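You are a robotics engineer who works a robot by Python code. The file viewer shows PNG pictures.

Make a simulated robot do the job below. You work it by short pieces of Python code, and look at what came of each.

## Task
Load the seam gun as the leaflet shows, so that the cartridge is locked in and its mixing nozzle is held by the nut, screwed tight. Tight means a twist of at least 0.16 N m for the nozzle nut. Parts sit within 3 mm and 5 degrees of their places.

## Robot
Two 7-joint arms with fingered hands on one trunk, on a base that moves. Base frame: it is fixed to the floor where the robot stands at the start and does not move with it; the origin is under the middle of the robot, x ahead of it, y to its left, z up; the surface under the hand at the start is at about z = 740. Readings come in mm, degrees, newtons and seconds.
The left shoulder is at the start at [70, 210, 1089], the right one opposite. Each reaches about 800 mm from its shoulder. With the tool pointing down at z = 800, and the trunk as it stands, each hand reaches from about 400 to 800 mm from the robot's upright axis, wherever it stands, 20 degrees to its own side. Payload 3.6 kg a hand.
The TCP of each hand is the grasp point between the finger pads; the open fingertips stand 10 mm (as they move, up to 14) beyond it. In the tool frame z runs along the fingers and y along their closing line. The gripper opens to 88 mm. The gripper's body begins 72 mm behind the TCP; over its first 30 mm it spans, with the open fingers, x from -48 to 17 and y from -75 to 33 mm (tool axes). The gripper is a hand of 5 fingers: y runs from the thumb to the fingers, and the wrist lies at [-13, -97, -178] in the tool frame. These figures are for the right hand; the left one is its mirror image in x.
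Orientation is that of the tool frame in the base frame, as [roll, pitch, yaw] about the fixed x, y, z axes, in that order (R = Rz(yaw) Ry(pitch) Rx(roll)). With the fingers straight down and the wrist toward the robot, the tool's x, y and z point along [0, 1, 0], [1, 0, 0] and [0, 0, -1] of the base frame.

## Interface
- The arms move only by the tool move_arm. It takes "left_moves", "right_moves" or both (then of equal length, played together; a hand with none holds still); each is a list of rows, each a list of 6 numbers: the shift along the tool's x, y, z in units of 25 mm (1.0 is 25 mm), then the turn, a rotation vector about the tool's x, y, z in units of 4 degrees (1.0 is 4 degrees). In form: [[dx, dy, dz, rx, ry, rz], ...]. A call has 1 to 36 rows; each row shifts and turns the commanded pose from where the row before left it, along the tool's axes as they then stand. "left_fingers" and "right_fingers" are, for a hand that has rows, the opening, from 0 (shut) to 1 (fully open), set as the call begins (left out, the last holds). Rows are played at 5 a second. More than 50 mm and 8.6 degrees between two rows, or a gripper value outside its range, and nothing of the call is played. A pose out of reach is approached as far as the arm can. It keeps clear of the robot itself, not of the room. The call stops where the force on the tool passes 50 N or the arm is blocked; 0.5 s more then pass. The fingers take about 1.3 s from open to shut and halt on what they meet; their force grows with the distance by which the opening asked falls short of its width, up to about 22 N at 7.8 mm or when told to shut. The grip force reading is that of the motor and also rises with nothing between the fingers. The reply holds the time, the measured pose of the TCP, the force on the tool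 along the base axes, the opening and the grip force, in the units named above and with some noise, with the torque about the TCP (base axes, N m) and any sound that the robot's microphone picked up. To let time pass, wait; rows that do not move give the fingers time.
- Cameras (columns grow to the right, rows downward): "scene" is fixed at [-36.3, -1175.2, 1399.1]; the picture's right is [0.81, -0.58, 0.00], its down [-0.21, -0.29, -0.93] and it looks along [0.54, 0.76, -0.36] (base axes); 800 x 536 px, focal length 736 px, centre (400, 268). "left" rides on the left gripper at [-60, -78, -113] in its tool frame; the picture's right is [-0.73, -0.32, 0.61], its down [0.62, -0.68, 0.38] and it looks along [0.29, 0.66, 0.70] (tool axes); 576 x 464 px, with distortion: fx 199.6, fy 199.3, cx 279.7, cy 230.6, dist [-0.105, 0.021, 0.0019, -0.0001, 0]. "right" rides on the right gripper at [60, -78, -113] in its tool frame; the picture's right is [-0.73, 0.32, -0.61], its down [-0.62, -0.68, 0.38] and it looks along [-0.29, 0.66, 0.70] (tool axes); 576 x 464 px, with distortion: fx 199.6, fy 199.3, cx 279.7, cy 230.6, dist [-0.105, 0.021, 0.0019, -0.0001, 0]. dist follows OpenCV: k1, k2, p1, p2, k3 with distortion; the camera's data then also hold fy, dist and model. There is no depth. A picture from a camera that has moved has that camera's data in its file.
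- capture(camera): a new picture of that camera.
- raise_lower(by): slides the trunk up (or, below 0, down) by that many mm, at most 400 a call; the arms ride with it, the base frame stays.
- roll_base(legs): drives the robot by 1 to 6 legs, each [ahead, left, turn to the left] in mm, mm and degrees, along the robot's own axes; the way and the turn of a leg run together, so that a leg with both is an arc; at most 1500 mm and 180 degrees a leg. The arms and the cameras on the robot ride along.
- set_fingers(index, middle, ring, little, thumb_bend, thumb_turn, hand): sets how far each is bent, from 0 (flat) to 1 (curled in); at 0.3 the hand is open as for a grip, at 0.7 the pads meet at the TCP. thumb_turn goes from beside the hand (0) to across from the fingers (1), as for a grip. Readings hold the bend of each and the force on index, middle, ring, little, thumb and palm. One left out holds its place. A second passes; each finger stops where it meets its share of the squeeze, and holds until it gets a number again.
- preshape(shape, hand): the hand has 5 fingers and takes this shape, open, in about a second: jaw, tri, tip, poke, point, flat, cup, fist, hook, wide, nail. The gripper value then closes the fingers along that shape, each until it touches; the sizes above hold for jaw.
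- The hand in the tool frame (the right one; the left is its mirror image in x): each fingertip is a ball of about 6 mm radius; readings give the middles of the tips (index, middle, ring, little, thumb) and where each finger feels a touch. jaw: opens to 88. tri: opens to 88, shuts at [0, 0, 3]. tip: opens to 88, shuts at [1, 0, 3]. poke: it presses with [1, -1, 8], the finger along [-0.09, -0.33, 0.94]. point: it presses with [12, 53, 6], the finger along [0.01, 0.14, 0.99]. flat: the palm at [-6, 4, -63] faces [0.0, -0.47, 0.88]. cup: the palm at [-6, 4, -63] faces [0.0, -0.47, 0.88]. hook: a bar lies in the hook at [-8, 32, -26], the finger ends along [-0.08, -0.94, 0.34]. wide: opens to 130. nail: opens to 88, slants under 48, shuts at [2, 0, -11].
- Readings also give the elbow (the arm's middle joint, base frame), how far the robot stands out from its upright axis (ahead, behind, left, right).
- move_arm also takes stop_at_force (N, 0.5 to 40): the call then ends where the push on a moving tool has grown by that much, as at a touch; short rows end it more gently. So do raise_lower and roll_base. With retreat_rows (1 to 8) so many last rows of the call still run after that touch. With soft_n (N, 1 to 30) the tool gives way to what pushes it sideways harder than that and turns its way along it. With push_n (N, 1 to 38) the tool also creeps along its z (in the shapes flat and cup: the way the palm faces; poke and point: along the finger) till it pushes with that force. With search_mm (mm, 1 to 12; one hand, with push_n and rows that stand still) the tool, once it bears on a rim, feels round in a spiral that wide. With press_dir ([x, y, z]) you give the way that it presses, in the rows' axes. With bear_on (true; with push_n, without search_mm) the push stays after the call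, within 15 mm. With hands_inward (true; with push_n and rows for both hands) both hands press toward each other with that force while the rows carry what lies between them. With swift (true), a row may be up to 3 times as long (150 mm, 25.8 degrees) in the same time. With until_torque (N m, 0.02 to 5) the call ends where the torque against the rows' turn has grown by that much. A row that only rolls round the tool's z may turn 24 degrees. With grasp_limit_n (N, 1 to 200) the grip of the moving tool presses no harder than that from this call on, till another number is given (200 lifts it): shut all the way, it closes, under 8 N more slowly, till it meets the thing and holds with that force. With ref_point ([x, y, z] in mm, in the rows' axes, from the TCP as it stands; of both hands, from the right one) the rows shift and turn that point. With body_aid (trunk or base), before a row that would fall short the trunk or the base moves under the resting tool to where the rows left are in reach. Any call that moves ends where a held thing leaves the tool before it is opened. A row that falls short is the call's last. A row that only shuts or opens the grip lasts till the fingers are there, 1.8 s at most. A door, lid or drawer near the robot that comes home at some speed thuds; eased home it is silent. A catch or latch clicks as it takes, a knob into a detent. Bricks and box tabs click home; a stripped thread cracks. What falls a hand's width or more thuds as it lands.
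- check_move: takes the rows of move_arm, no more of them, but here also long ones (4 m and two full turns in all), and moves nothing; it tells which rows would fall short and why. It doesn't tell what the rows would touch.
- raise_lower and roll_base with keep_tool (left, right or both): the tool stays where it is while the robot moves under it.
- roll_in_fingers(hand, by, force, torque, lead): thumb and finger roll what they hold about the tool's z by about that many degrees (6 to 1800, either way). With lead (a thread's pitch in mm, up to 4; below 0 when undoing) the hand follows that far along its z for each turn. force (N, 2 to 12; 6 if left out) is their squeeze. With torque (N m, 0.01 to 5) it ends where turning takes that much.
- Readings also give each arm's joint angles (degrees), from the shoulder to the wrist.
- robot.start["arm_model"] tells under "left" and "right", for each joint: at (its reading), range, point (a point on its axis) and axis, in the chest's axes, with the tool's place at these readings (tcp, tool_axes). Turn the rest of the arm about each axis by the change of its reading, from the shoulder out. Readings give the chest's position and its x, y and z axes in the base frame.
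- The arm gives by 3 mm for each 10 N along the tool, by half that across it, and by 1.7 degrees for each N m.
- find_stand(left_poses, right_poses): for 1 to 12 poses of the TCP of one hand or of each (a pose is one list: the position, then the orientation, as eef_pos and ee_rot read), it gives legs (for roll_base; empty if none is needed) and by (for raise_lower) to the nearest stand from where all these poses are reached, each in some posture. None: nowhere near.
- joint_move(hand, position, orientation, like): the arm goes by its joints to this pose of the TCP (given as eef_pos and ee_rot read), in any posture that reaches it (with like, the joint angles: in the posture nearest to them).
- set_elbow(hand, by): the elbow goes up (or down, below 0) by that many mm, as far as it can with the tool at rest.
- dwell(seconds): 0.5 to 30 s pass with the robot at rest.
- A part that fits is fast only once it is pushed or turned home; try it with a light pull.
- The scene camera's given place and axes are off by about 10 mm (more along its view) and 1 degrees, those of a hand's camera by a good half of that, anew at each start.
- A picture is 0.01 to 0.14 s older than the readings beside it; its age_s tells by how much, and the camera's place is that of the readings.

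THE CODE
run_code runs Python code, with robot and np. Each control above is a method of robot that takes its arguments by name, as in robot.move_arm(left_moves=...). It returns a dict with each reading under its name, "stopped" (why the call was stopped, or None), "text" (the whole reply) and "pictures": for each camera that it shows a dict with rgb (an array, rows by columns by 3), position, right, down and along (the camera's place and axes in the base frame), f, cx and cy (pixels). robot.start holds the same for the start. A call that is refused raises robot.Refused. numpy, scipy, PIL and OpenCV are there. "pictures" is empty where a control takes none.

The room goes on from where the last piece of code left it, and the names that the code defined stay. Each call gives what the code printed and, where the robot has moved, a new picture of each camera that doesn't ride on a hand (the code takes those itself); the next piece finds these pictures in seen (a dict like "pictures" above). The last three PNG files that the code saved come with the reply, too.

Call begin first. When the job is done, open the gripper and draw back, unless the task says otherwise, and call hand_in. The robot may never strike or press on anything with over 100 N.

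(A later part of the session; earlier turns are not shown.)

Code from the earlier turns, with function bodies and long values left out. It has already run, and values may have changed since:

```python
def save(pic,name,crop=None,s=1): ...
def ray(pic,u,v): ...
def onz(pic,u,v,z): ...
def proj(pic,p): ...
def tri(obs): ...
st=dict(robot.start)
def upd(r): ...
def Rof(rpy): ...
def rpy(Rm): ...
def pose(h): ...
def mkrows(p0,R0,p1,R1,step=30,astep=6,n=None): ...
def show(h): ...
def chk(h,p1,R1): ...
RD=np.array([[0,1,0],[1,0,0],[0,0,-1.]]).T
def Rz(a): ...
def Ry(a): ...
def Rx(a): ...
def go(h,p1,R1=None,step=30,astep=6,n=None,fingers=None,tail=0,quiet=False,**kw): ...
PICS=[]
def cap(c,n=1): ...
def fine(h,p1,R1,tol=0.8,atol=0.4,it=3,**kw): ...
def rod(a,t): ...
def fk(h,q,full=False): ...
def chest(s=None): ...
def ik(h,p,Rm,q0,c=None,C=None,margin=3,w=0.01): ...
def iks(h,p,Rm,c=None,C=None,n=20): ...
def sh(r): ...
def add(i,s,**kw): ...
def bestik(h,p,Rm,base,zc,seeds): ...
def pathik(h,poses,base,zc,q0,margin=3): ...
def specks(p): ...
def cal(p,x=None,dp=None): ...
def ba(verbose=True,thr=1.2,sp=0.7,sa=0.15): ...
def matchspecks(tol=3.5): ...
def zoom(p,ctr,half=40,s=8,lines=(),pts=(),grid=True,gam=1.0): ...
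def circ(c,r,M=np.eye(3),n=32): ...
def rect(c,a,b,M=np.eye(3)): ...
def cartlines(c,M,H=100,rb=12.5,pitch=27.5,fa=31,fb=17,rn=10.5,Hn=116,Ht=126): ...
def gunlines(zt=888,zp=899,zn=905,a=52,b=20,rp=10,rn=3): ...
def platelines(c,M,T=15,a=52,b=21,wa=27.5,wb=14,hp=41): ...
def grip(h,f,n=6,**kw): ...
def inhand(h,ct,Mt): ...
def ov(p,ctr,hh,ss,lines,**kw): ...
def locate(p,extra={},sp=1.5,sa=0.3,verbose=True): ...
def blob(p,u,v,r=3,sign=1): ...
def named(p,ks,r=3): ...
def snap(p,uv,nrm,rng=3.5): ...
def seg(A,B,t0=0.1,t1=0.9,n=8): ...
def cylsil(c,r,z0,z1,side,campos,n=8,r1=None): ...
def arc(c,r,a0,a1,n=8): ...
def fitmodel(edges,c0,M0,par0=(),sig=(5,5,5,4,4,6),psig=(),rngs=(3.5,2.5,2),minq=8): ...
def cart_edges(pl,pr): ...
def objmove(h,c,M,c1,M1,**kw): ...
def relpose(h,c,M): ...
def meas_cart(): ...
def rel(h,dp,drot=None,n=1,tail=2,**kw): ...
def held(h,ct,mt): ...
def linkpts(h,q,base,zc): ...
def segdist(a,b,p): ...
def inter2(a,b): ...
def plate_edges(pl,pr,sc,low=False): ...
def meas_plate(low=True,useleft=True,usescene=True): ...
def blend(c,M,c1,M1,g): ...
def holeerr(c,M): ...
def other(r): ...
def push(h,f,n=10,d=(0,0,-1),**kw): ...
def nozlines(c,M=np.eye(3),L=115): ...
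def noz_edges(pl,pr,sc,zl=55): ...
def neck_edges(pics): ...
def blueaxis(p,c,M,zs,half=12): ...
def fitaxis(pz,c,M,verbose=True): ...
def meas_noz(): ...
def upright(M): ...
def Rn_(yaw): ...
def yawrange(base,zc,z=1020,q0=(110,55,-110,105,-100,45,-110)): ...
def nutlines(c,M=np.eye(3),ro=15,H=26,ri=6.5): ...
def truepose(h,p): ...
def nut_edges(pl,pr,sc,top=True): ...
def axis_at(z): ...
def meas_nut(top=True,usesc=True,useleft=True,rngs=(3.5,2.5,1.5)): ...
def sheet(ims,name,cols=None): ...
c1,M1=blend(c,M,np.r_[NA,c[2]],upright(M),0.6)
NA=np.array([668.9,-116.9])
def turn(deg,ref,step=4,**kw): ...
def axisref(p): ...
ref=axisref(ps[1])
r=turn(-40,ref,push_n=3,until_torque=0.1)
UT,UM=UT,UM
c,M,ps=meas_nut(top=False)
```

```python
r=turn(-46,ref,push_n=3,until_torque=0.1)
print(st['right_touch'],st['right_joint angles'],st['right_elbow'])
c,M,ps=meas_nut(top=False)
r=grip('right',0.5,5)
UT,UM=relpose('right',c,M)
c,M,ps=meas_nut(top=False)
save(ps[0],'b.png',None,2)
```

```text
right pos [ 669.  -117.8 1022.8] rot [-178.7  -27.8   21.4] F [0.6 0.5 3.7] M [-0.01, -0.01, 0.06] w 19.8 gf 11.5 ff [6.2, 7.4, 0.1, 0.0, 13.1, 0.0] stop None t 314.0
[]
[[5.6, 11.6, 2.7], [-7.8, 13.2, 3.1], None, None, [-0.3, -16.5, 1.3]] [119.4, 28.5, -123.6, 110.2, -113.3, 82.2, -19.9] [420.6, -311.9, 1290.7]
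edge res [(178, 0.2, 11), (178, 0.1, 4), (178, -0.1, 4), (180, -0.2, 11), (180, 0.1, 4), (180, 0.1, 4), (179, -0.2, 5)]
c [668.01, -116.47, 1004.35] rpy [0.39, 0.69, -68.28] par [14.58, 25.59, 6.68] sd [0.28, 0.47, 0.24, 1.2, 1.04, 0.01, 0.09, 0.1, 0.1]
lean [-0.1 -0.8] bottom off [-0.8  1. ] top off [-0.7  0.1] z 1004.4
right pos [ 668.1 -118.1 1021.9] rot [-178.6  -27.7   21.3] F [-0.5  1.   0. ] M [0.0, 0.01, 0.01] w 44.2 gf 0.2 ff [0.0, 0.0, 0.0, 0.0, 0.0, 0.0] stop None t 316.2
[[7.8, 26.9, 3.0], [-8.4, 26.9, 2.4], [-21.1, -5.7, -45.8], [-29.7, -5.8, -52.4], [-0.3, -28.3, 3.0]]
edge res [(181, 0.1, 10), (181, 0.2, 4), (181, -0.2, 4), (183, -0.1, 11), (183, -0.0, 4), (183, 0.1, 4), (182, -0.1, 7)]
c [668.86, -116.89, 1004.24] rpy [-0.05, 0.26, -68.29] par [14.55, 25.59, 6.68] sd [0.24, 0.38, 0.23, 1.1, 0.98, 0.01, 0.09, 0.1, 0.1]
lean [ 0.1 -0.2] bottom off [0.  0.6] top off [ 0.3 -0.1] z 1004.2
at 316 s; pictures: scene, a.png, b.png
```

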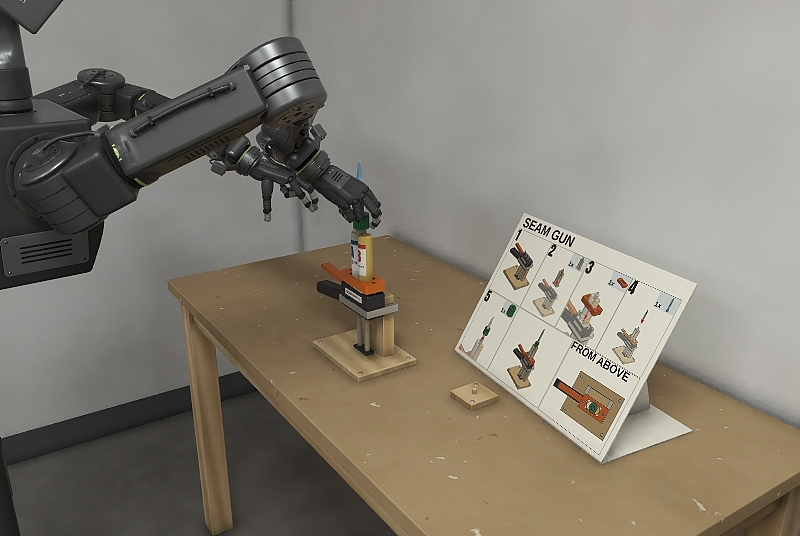

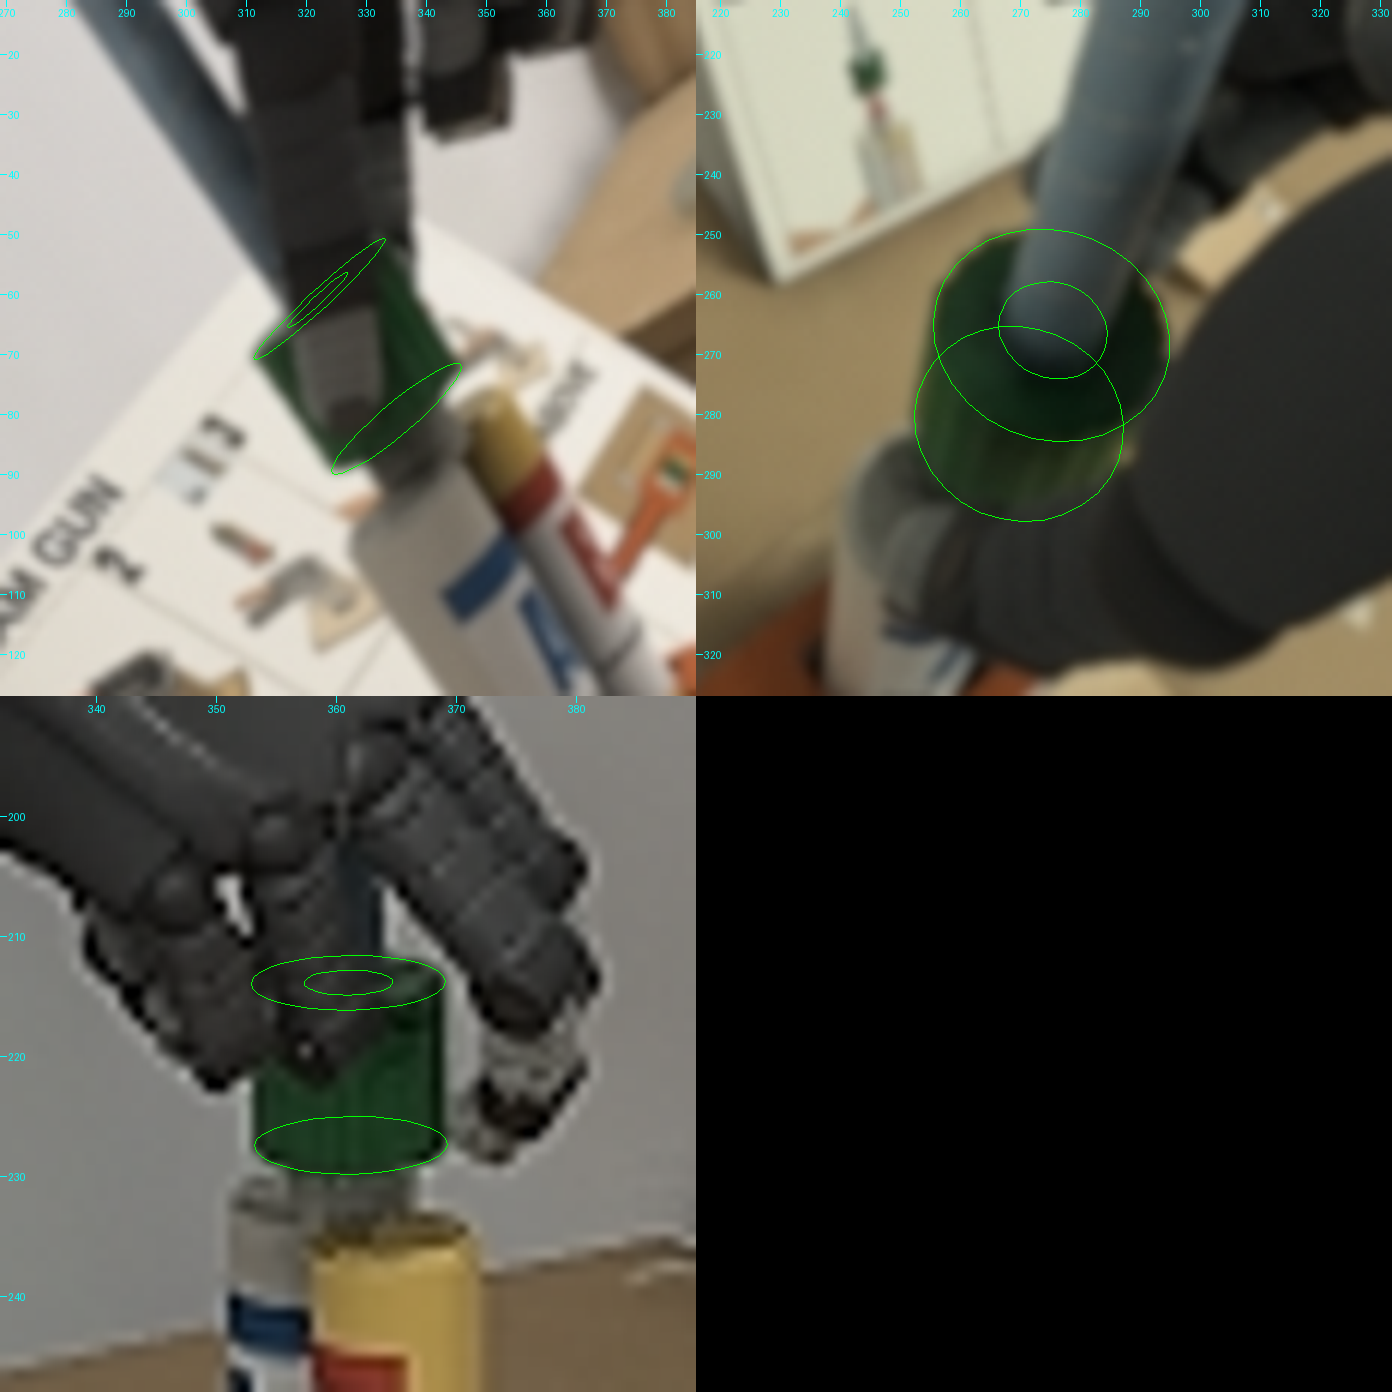

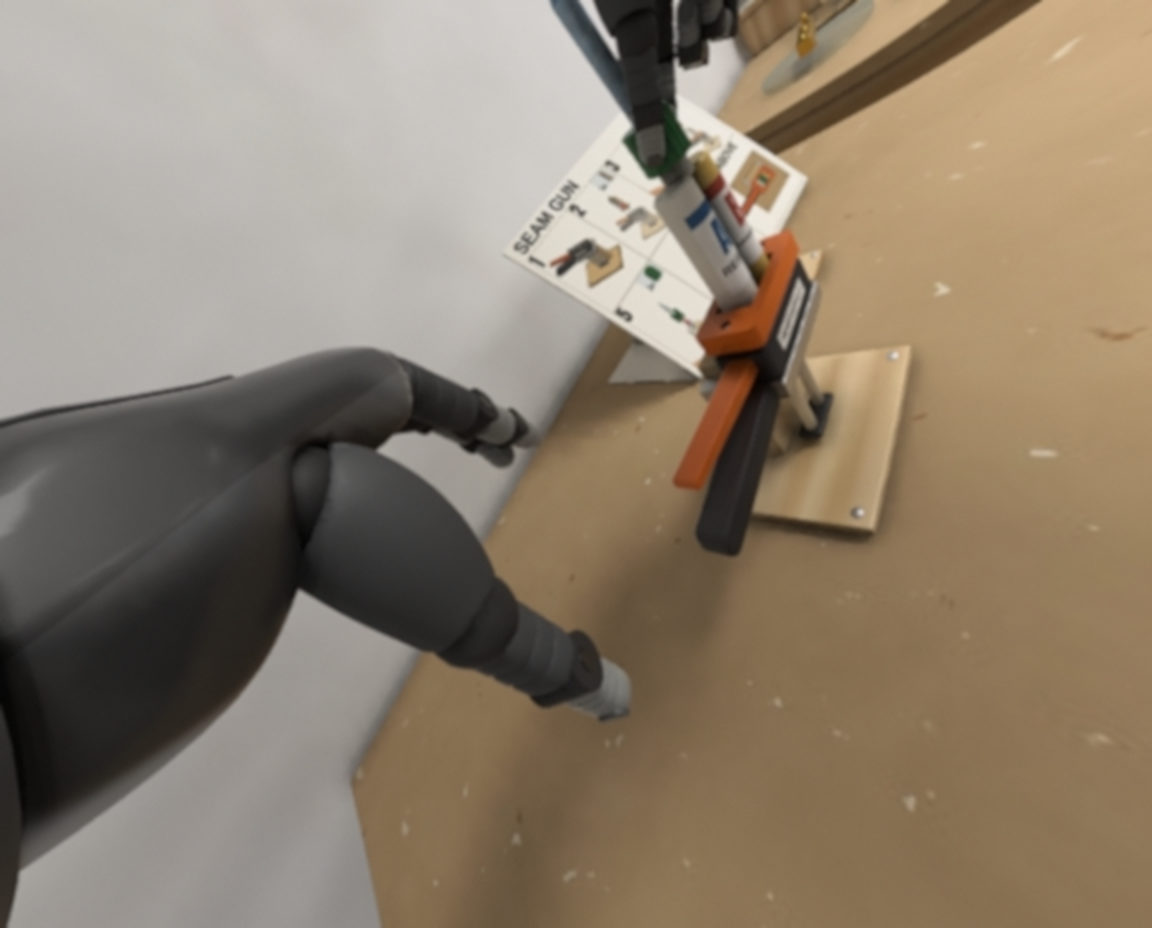

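```python
AN=30
def startpose(yaw,zn):
    Rm=Rn_(yaw);return np.r_[NA,zn+19.5]-Rz(yaw)@np.array([-1.0,1.3,0]),Rm
def nutz():
    global UT,UM
    UT,UM=relpose('right',np.r_[NA,ZN],np.eye(3))
    import io,contextlib
    with contextlib.redirect_stdout(io.StringIO()): c,M,ps=meas_nut(top=False,rngs=(2.5,1.5))
    print('  nut',c.round(2).tolist(),'lean',M[:2,2]*57.3)
    return c,M,ps
def regrip(yaw=22,force=11):
    global ZN
    p1,R1=startpose(yaw,ZN)
    r=go('right',p1,R1,astep=5,tail=1,quiet=True,fingers=0.5)
    if r['stopped'] or 'reach' in r['text']: other(r)
    c,M,ps=nutz();ZN=c[2]
    p1,R1=startpose(yaw,ZN);p0,R0=truepose('right',ps[1]);e=p1-p0
    if np.linalg.norm(e)>1.3:
        rel('right',0.6*e,n=1,tail=1,quiet=True)
        p=cap('right',2);locate(p,named(p,['A'],3),verbose=False)
    else: p=ps[1]
    r=upd(robot.move_arm(right_moves=[[0]*6]*6,right_fingers=0.0,grasp_limit_n=force));other(r) if 'heard' in r['text'] else None
    print('  err',e,'grip',st['right_finger forces'],st['right_touch'],st['right_mean force'])
    return axisref(p)
def letgo():
    r=upd(robot.move_arm(right_moves=[[0]*6]*3,right_fingers=0.5))
    if 'heard' in r['text']: other(r)
ZN=1004.2;TOT=86
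for k in range(3):
    ref=regrip()
    y0=st['right_ee_rot'][2]
    r=turn(-82,ref,push_n=2.5,until_torque=0.1);TOT+=y0-st['right_ee_rot'][2];print('total',TOT,st['right_joint angles'])
    if r['stopped']: break
    letgo();ZN-=0.7
```

```text
nut [669.13, -117.41, 1004.34] lean [-1.9  1.2]
  err [-0.8 -0.4  1.8] grip [6.7, 5.4, 0.1, 0.1, 11.1, 0.0] [[6.4, 12.2, 2.9], [-6.9, 12.5, 2.7], None, None, [-1.6, -15.7, 2.0]] [0.31, 0.57, 0.02]
right pos [ 670.1 -117.2 1022.7] rot [179.9 -29.9  30.2] F [-0.9 -0.7  2.3] M [0.01, 0.01, 0.01] w 19.7 gf 11.4 ff [5.7, 5.6, 0.0, 0.1, 11.5, 0.0] stop None t 328.1
[]
total 167.89999999999998 [114.0, 34.9, -117.8, 114.0, -123.1, 82.2, -26.5]
  nut [668.98, -117.09, 1003.79] lean [-0.8  0.2]
  err [-1.  -0.9  3. ] grip [5.1, 5.7, 0.0, 0.0, 10.7, 0.0] [[6.8, 14.2, 3.0], [-4.6, 12.6, 5.4], None, None, [-0.2, -15.2, 2.4]] [-0.03, -0.19, 0.36]
right pos [ 666.3 -120.2 1021.4] rot [-180.   -30.3   30.4] F [-0.5  1.6  1.6] M [-0.01, -0.04, 0.03] w 21.4 gf 11.0 ff [4.7, 5.1, 0.0, 0.0, 11.5, 0.1] stop None t 341.5
[]
total 249.29999999999998 [114.1, 35.9, -117.9, 115.4, -123.8, 82.2, -26.0]
  nut [669.01, -116.94, 1003.45] lean [-1.1 -0.2]
  err [-0.7 -0.7 -1.4] grip [6.2, 5.0, 0.1, 0.0, 11.5, 0.0] [[6.9, 13.2, 3.6], [-6.8, 12.4, 3.9], None, None, [-0.7, -15.9, 3.4]] [0.05, -0.16, -0.01]
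right pos [ 667.  -118.  1020.3] rot [-179.2  -30.3   29.4] F [-0.2 -0.1  2.8] M [-0.01, 0.03, 0.03] w 21.0 gf 10.9 ff [7.0, 5.6, 0.1, 0.0, 11.6, 0.0] stop None t 354.9
[]
total 331.2 [113.3, 35.6, -117.5, 114.8, -123.6, 82.2, -25.6]
at 357 s; pictures: scene, a.png
```

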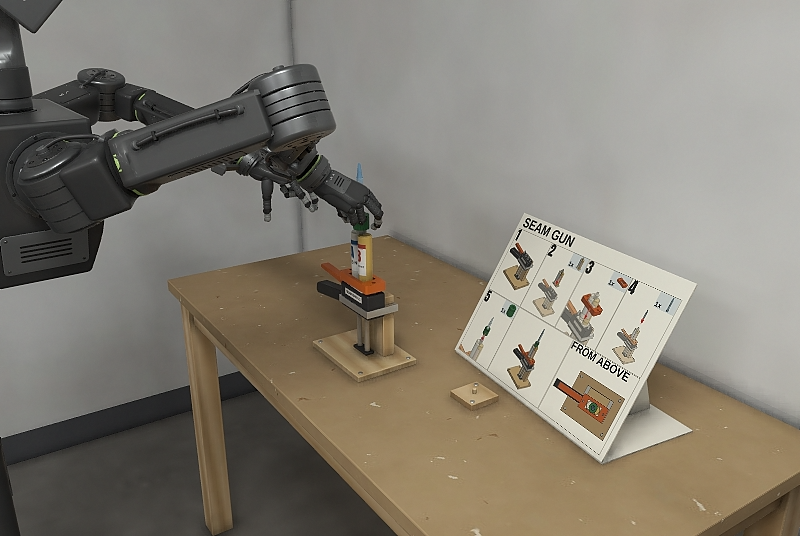

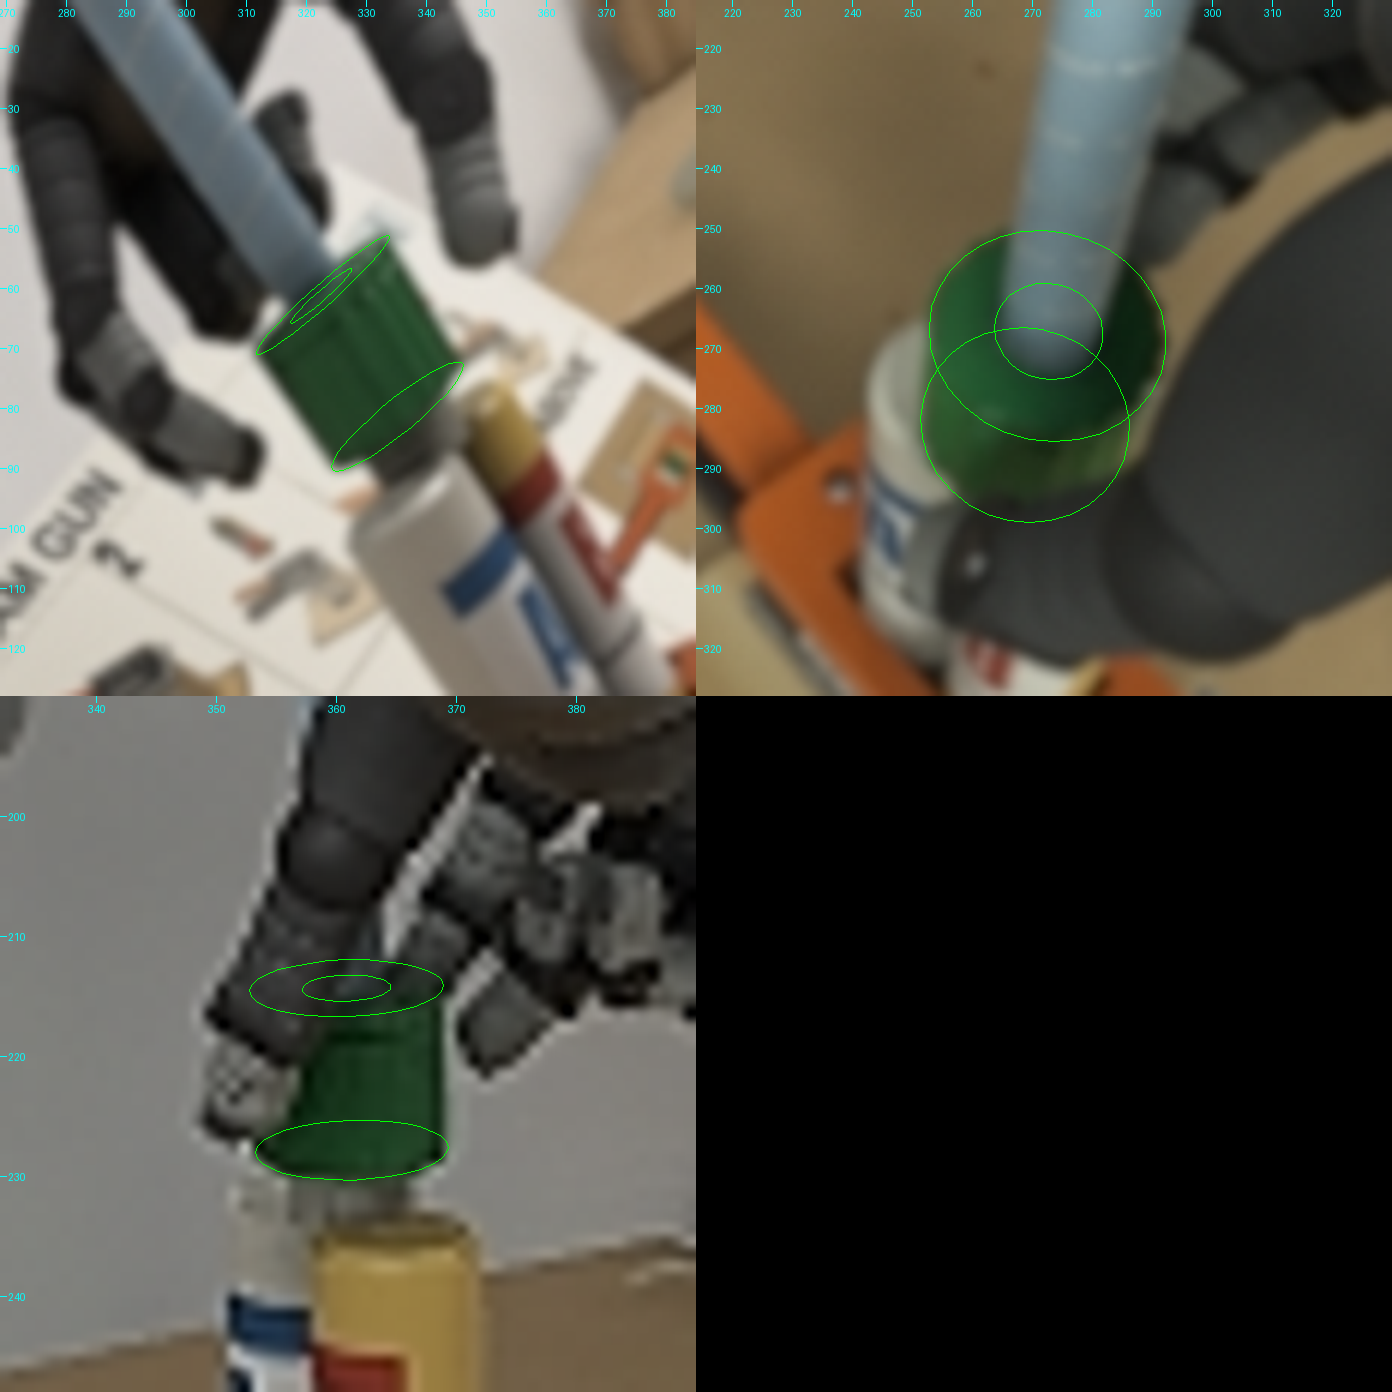

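```python
def strokes(n):
    global ZN,TOT,ref,r
    for k in range(n):
        ref=regrip(23)
        y0=st['right_ee_rot'][2]
        r=turn(-78,ref,push_n=2.5,until_torque=0.1);TOT+=y0-st['right_ee_rot'][2];print('total',round(TOT))
        if r['stopped'] or 'heard' in r['text'] or abs(st['right_moment'][2])>0.09: print('HALT');break
        letgo();ZN-=0.45
ZN=1003.0
strokes(5)
```

```text
nut [668.94, -116.74, 1003.27] lean [-0.3 -0.2]
  err [-1.5 -0.3  0.3] grip [5.6, 5.7, 0.0, 0.0, 11.6, 0.0] [[7.0, 12.7, 2.5], [-6.6, 13.9, 2.4], None, None, [-0.1, -15.4, 1.7]] [-0.03, 0.03, 0.0]
right pos [ 669.9 -118.5 1020. ] rot [179.5 -30.1  35.1] F [0.  1.4 1.8] M [0.04, 0.02, 0.04] w 21.0 gf 11.1 ff [5.3, 6.1, 0.0, 0.1, 12.2, 0.0] stop None t 368.0
[]
total 409
  nut [669.13, -117.01, 1002.83] lean [-1.4  0.1]
  err [ 0.3 -1.5 -0.7] grip [5.0, 5.6, 0.0, 0.1, 10.5, 0.0] [[5.7, 12.5, 1.7], [-5.8, 14.2, 4.3], None, None, [-0.1, -15.1, 3.9]] [-0.11, -0.26, -0.06]
right pos [ 668.1 -120.9 1022.2] rot [-179.5  -30.    35.2] F [-0.6  0.8  2.5] M [0.03, 0.03, 0.04] w 22.0 gf 10.3 ff [5.8, 5.4, 0.1, 0.0, 11.7, 0.0] stop None t 380.6
[]
total 487
  nut [669.13, -117.33, 1002.17] lean [-1.2  0.2]
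  err [ 0.2 -1.1  0.5] grip [6.0, 4.9, 0.0, 0.1, 10.8, 0.1] [[5.3, 12.4, 2.8], [-5.4, 13.5, 3.2], None, None, [-1.0, -15.1, 2.2]] [-0.16, 0.29, 0.13]
right pos [ 670.3 -117.  1019.8] rot [179.6 -30.3  35.3] F [-0.5  0.6  2.3] M [-0.03, 0.01, -0.02] w 20.7 gf 11.1 ff [5.4, 5.8, 0.1, 0.0, 11.6, 0.0] stop None t 392.7
[]
total 565
  nut [668.98, -117.33, 1001.93] lean [-1.   0.5]
  err [-0.1  0.9  1.8] grip [5.0, 3.8, 0.0, 0.1, 7.1, 0.0] [[5.9, 12.0, 2.5], [-6.1, 12.6, 3.9], None, None, [0.5, -15.6, 3.1]] [0.59, 0.56, -0.07]
right pos [ 667.5 -117.5 1018.5] rot [179.2 -30.1  35.4] F [0.  1.2 1.9] M [-0.05, 0.02, 0.02] w 22.0 gf 11.2 ff [7.7, 4.7, 0.0, 0.0, 11.5, 0.0] stop None t 406.4
['heard: pop']
total 643
HALT
at 406 s; pictures: scene, a.png
```

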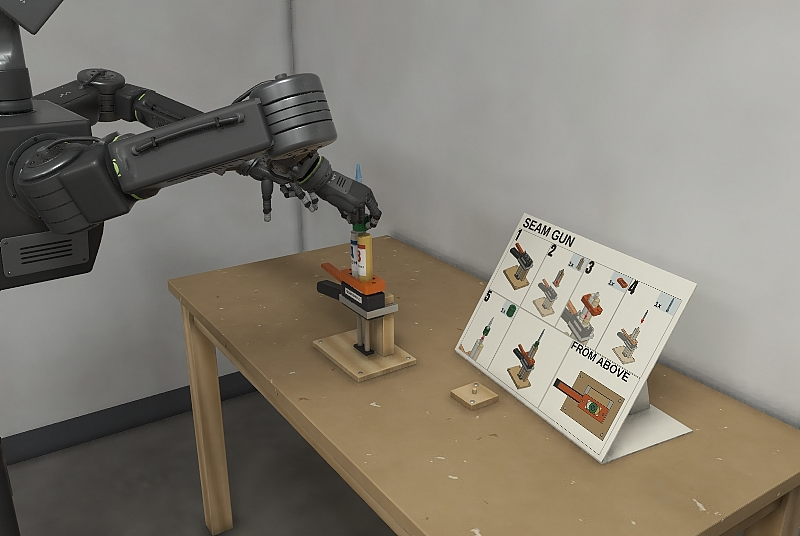

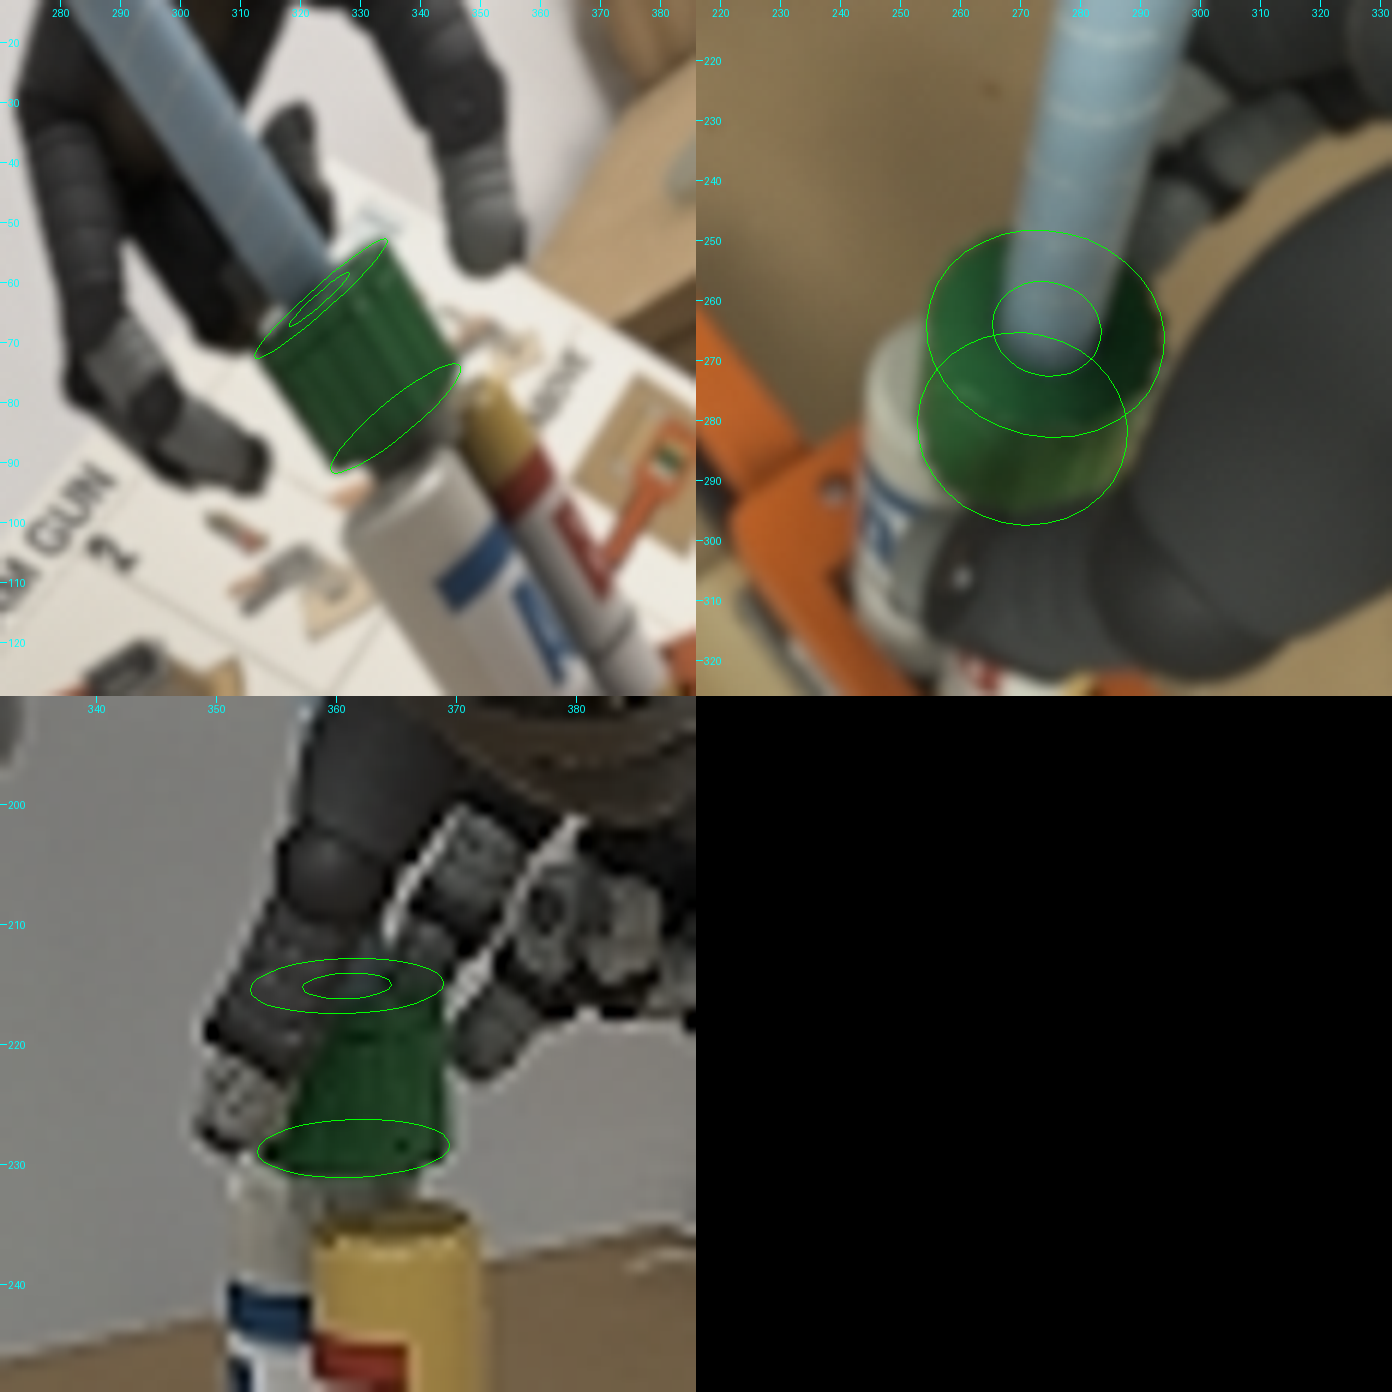

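```python
print(r['text'])
q0=cap('scene',3);l0=cap('left',3);r0=cap('right',3)
letgo();show('right')
q1=cap('scene',3);l1=cap('left',3);r1=cap('right',3)
qp=[p for p in PICS if p['cam']=='scene'][-3]
sheet([zoom(p,[668,-117,1005],(32,80),7) for p in (qp,q0,q1)],'a.png',3)
sheet([zoom(p,[280,250],100,4) for p in (r0,r1)],'b.png',2)
save(l1,'c.png',None,2)
```

```text
time_s: 406.4
left_eef_pos: [644.7, 107.5, 985.6]
left_ee_rot: [164.8, -0.3, 48.4]
left_wrist_force: [0.1, -0.4, 0.5]
left_moment: [0.01, -0.01, 0.02]
left_width: 82.2
left_gripper_force: 0.1
left_shape: tri
left_bend: [0.31, 0.3, 0.95, 0.96, 0.33, 0.97]
left_finger forces: [0.1, 0.0, 0.0, 0.0, 0.0, 0.0]
left_fingertips: [[-8.1, 47.6, 2.7], [7.0, 50.3, 3.4], [21.2, -6.3, -46.6], [29.9, -6.9, -52.5], [0.1, -49.2, 1.6]]
left_joint angles: [102.9, 48.4, -112.1, 113.8, 56.6, -30.4, 46.0]
left_elbow: [394.5, 448.9, 1207.6]
right_eef_pos: [667.5, -117.5, 1018.5]
right_ee_rot: [179.2, -30.1, 35.4]
right_wrist_force: [0.0, 1.2, 1.9]
right_moment: [-0.05, 0.02, 0.02]
right_width: 22.0
right_gripper_force: 11.2
right_shape: tri
right_bend: [0.62, 0.61, 1.0, 1.0, 0.57, 1.0]
right_finger forces: [7.7, 4.7, 0.0, 0.0, 11.5, 0.0]
right_fingertips: [[8.0, 13.6, 4.8], [-7.7, 16.4, 2.6], [-21.4, -4.3, -55.3], [-31.4, -4.2, -59.6], [1.6, -19.8, 1.7]]
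right_touch: [[6.3, 12.2, 3.0], [-6.1, 12.4, 3.7], -, -, [0.1, -14.8, 2.1]]
right_joint angles: [113.5, 37.3, -117.8, 116.1, -126.2, 79.5, -29.8]
right_elbow: [411.4, -348.4, 1256.4]
right joints allow a turn about the tool's z of: [360.0, -140.0]
trunk travel left (down, up): [-704.0, 236.0]
robot x, y, heading: [104.4, 28.3, -0.0]
stands out: [597.0, 267.0, 494.0, 448.0]
chest position: [104.2, 29.1, 1165.8]
chest axes: [[1.0, -0.004, -0.0029], [0.004, 1.0, -0.0004], [0.0029, 0.0004, 1.0]]
heard: pop
right pos [ 667.2 -117.5 1018. ] rot [179.2 -30.1  35.4] F [-0.5 -1.  -1. ] M [0.0, 0.01, -0.01] w 43.8 gf 0.0 ff [0.1, 0.0, 0.0, 0.0, 0.0, 0.0] stop None t 408.5
at 409 s; pictures: scene, a.png, b.png, c.png
```

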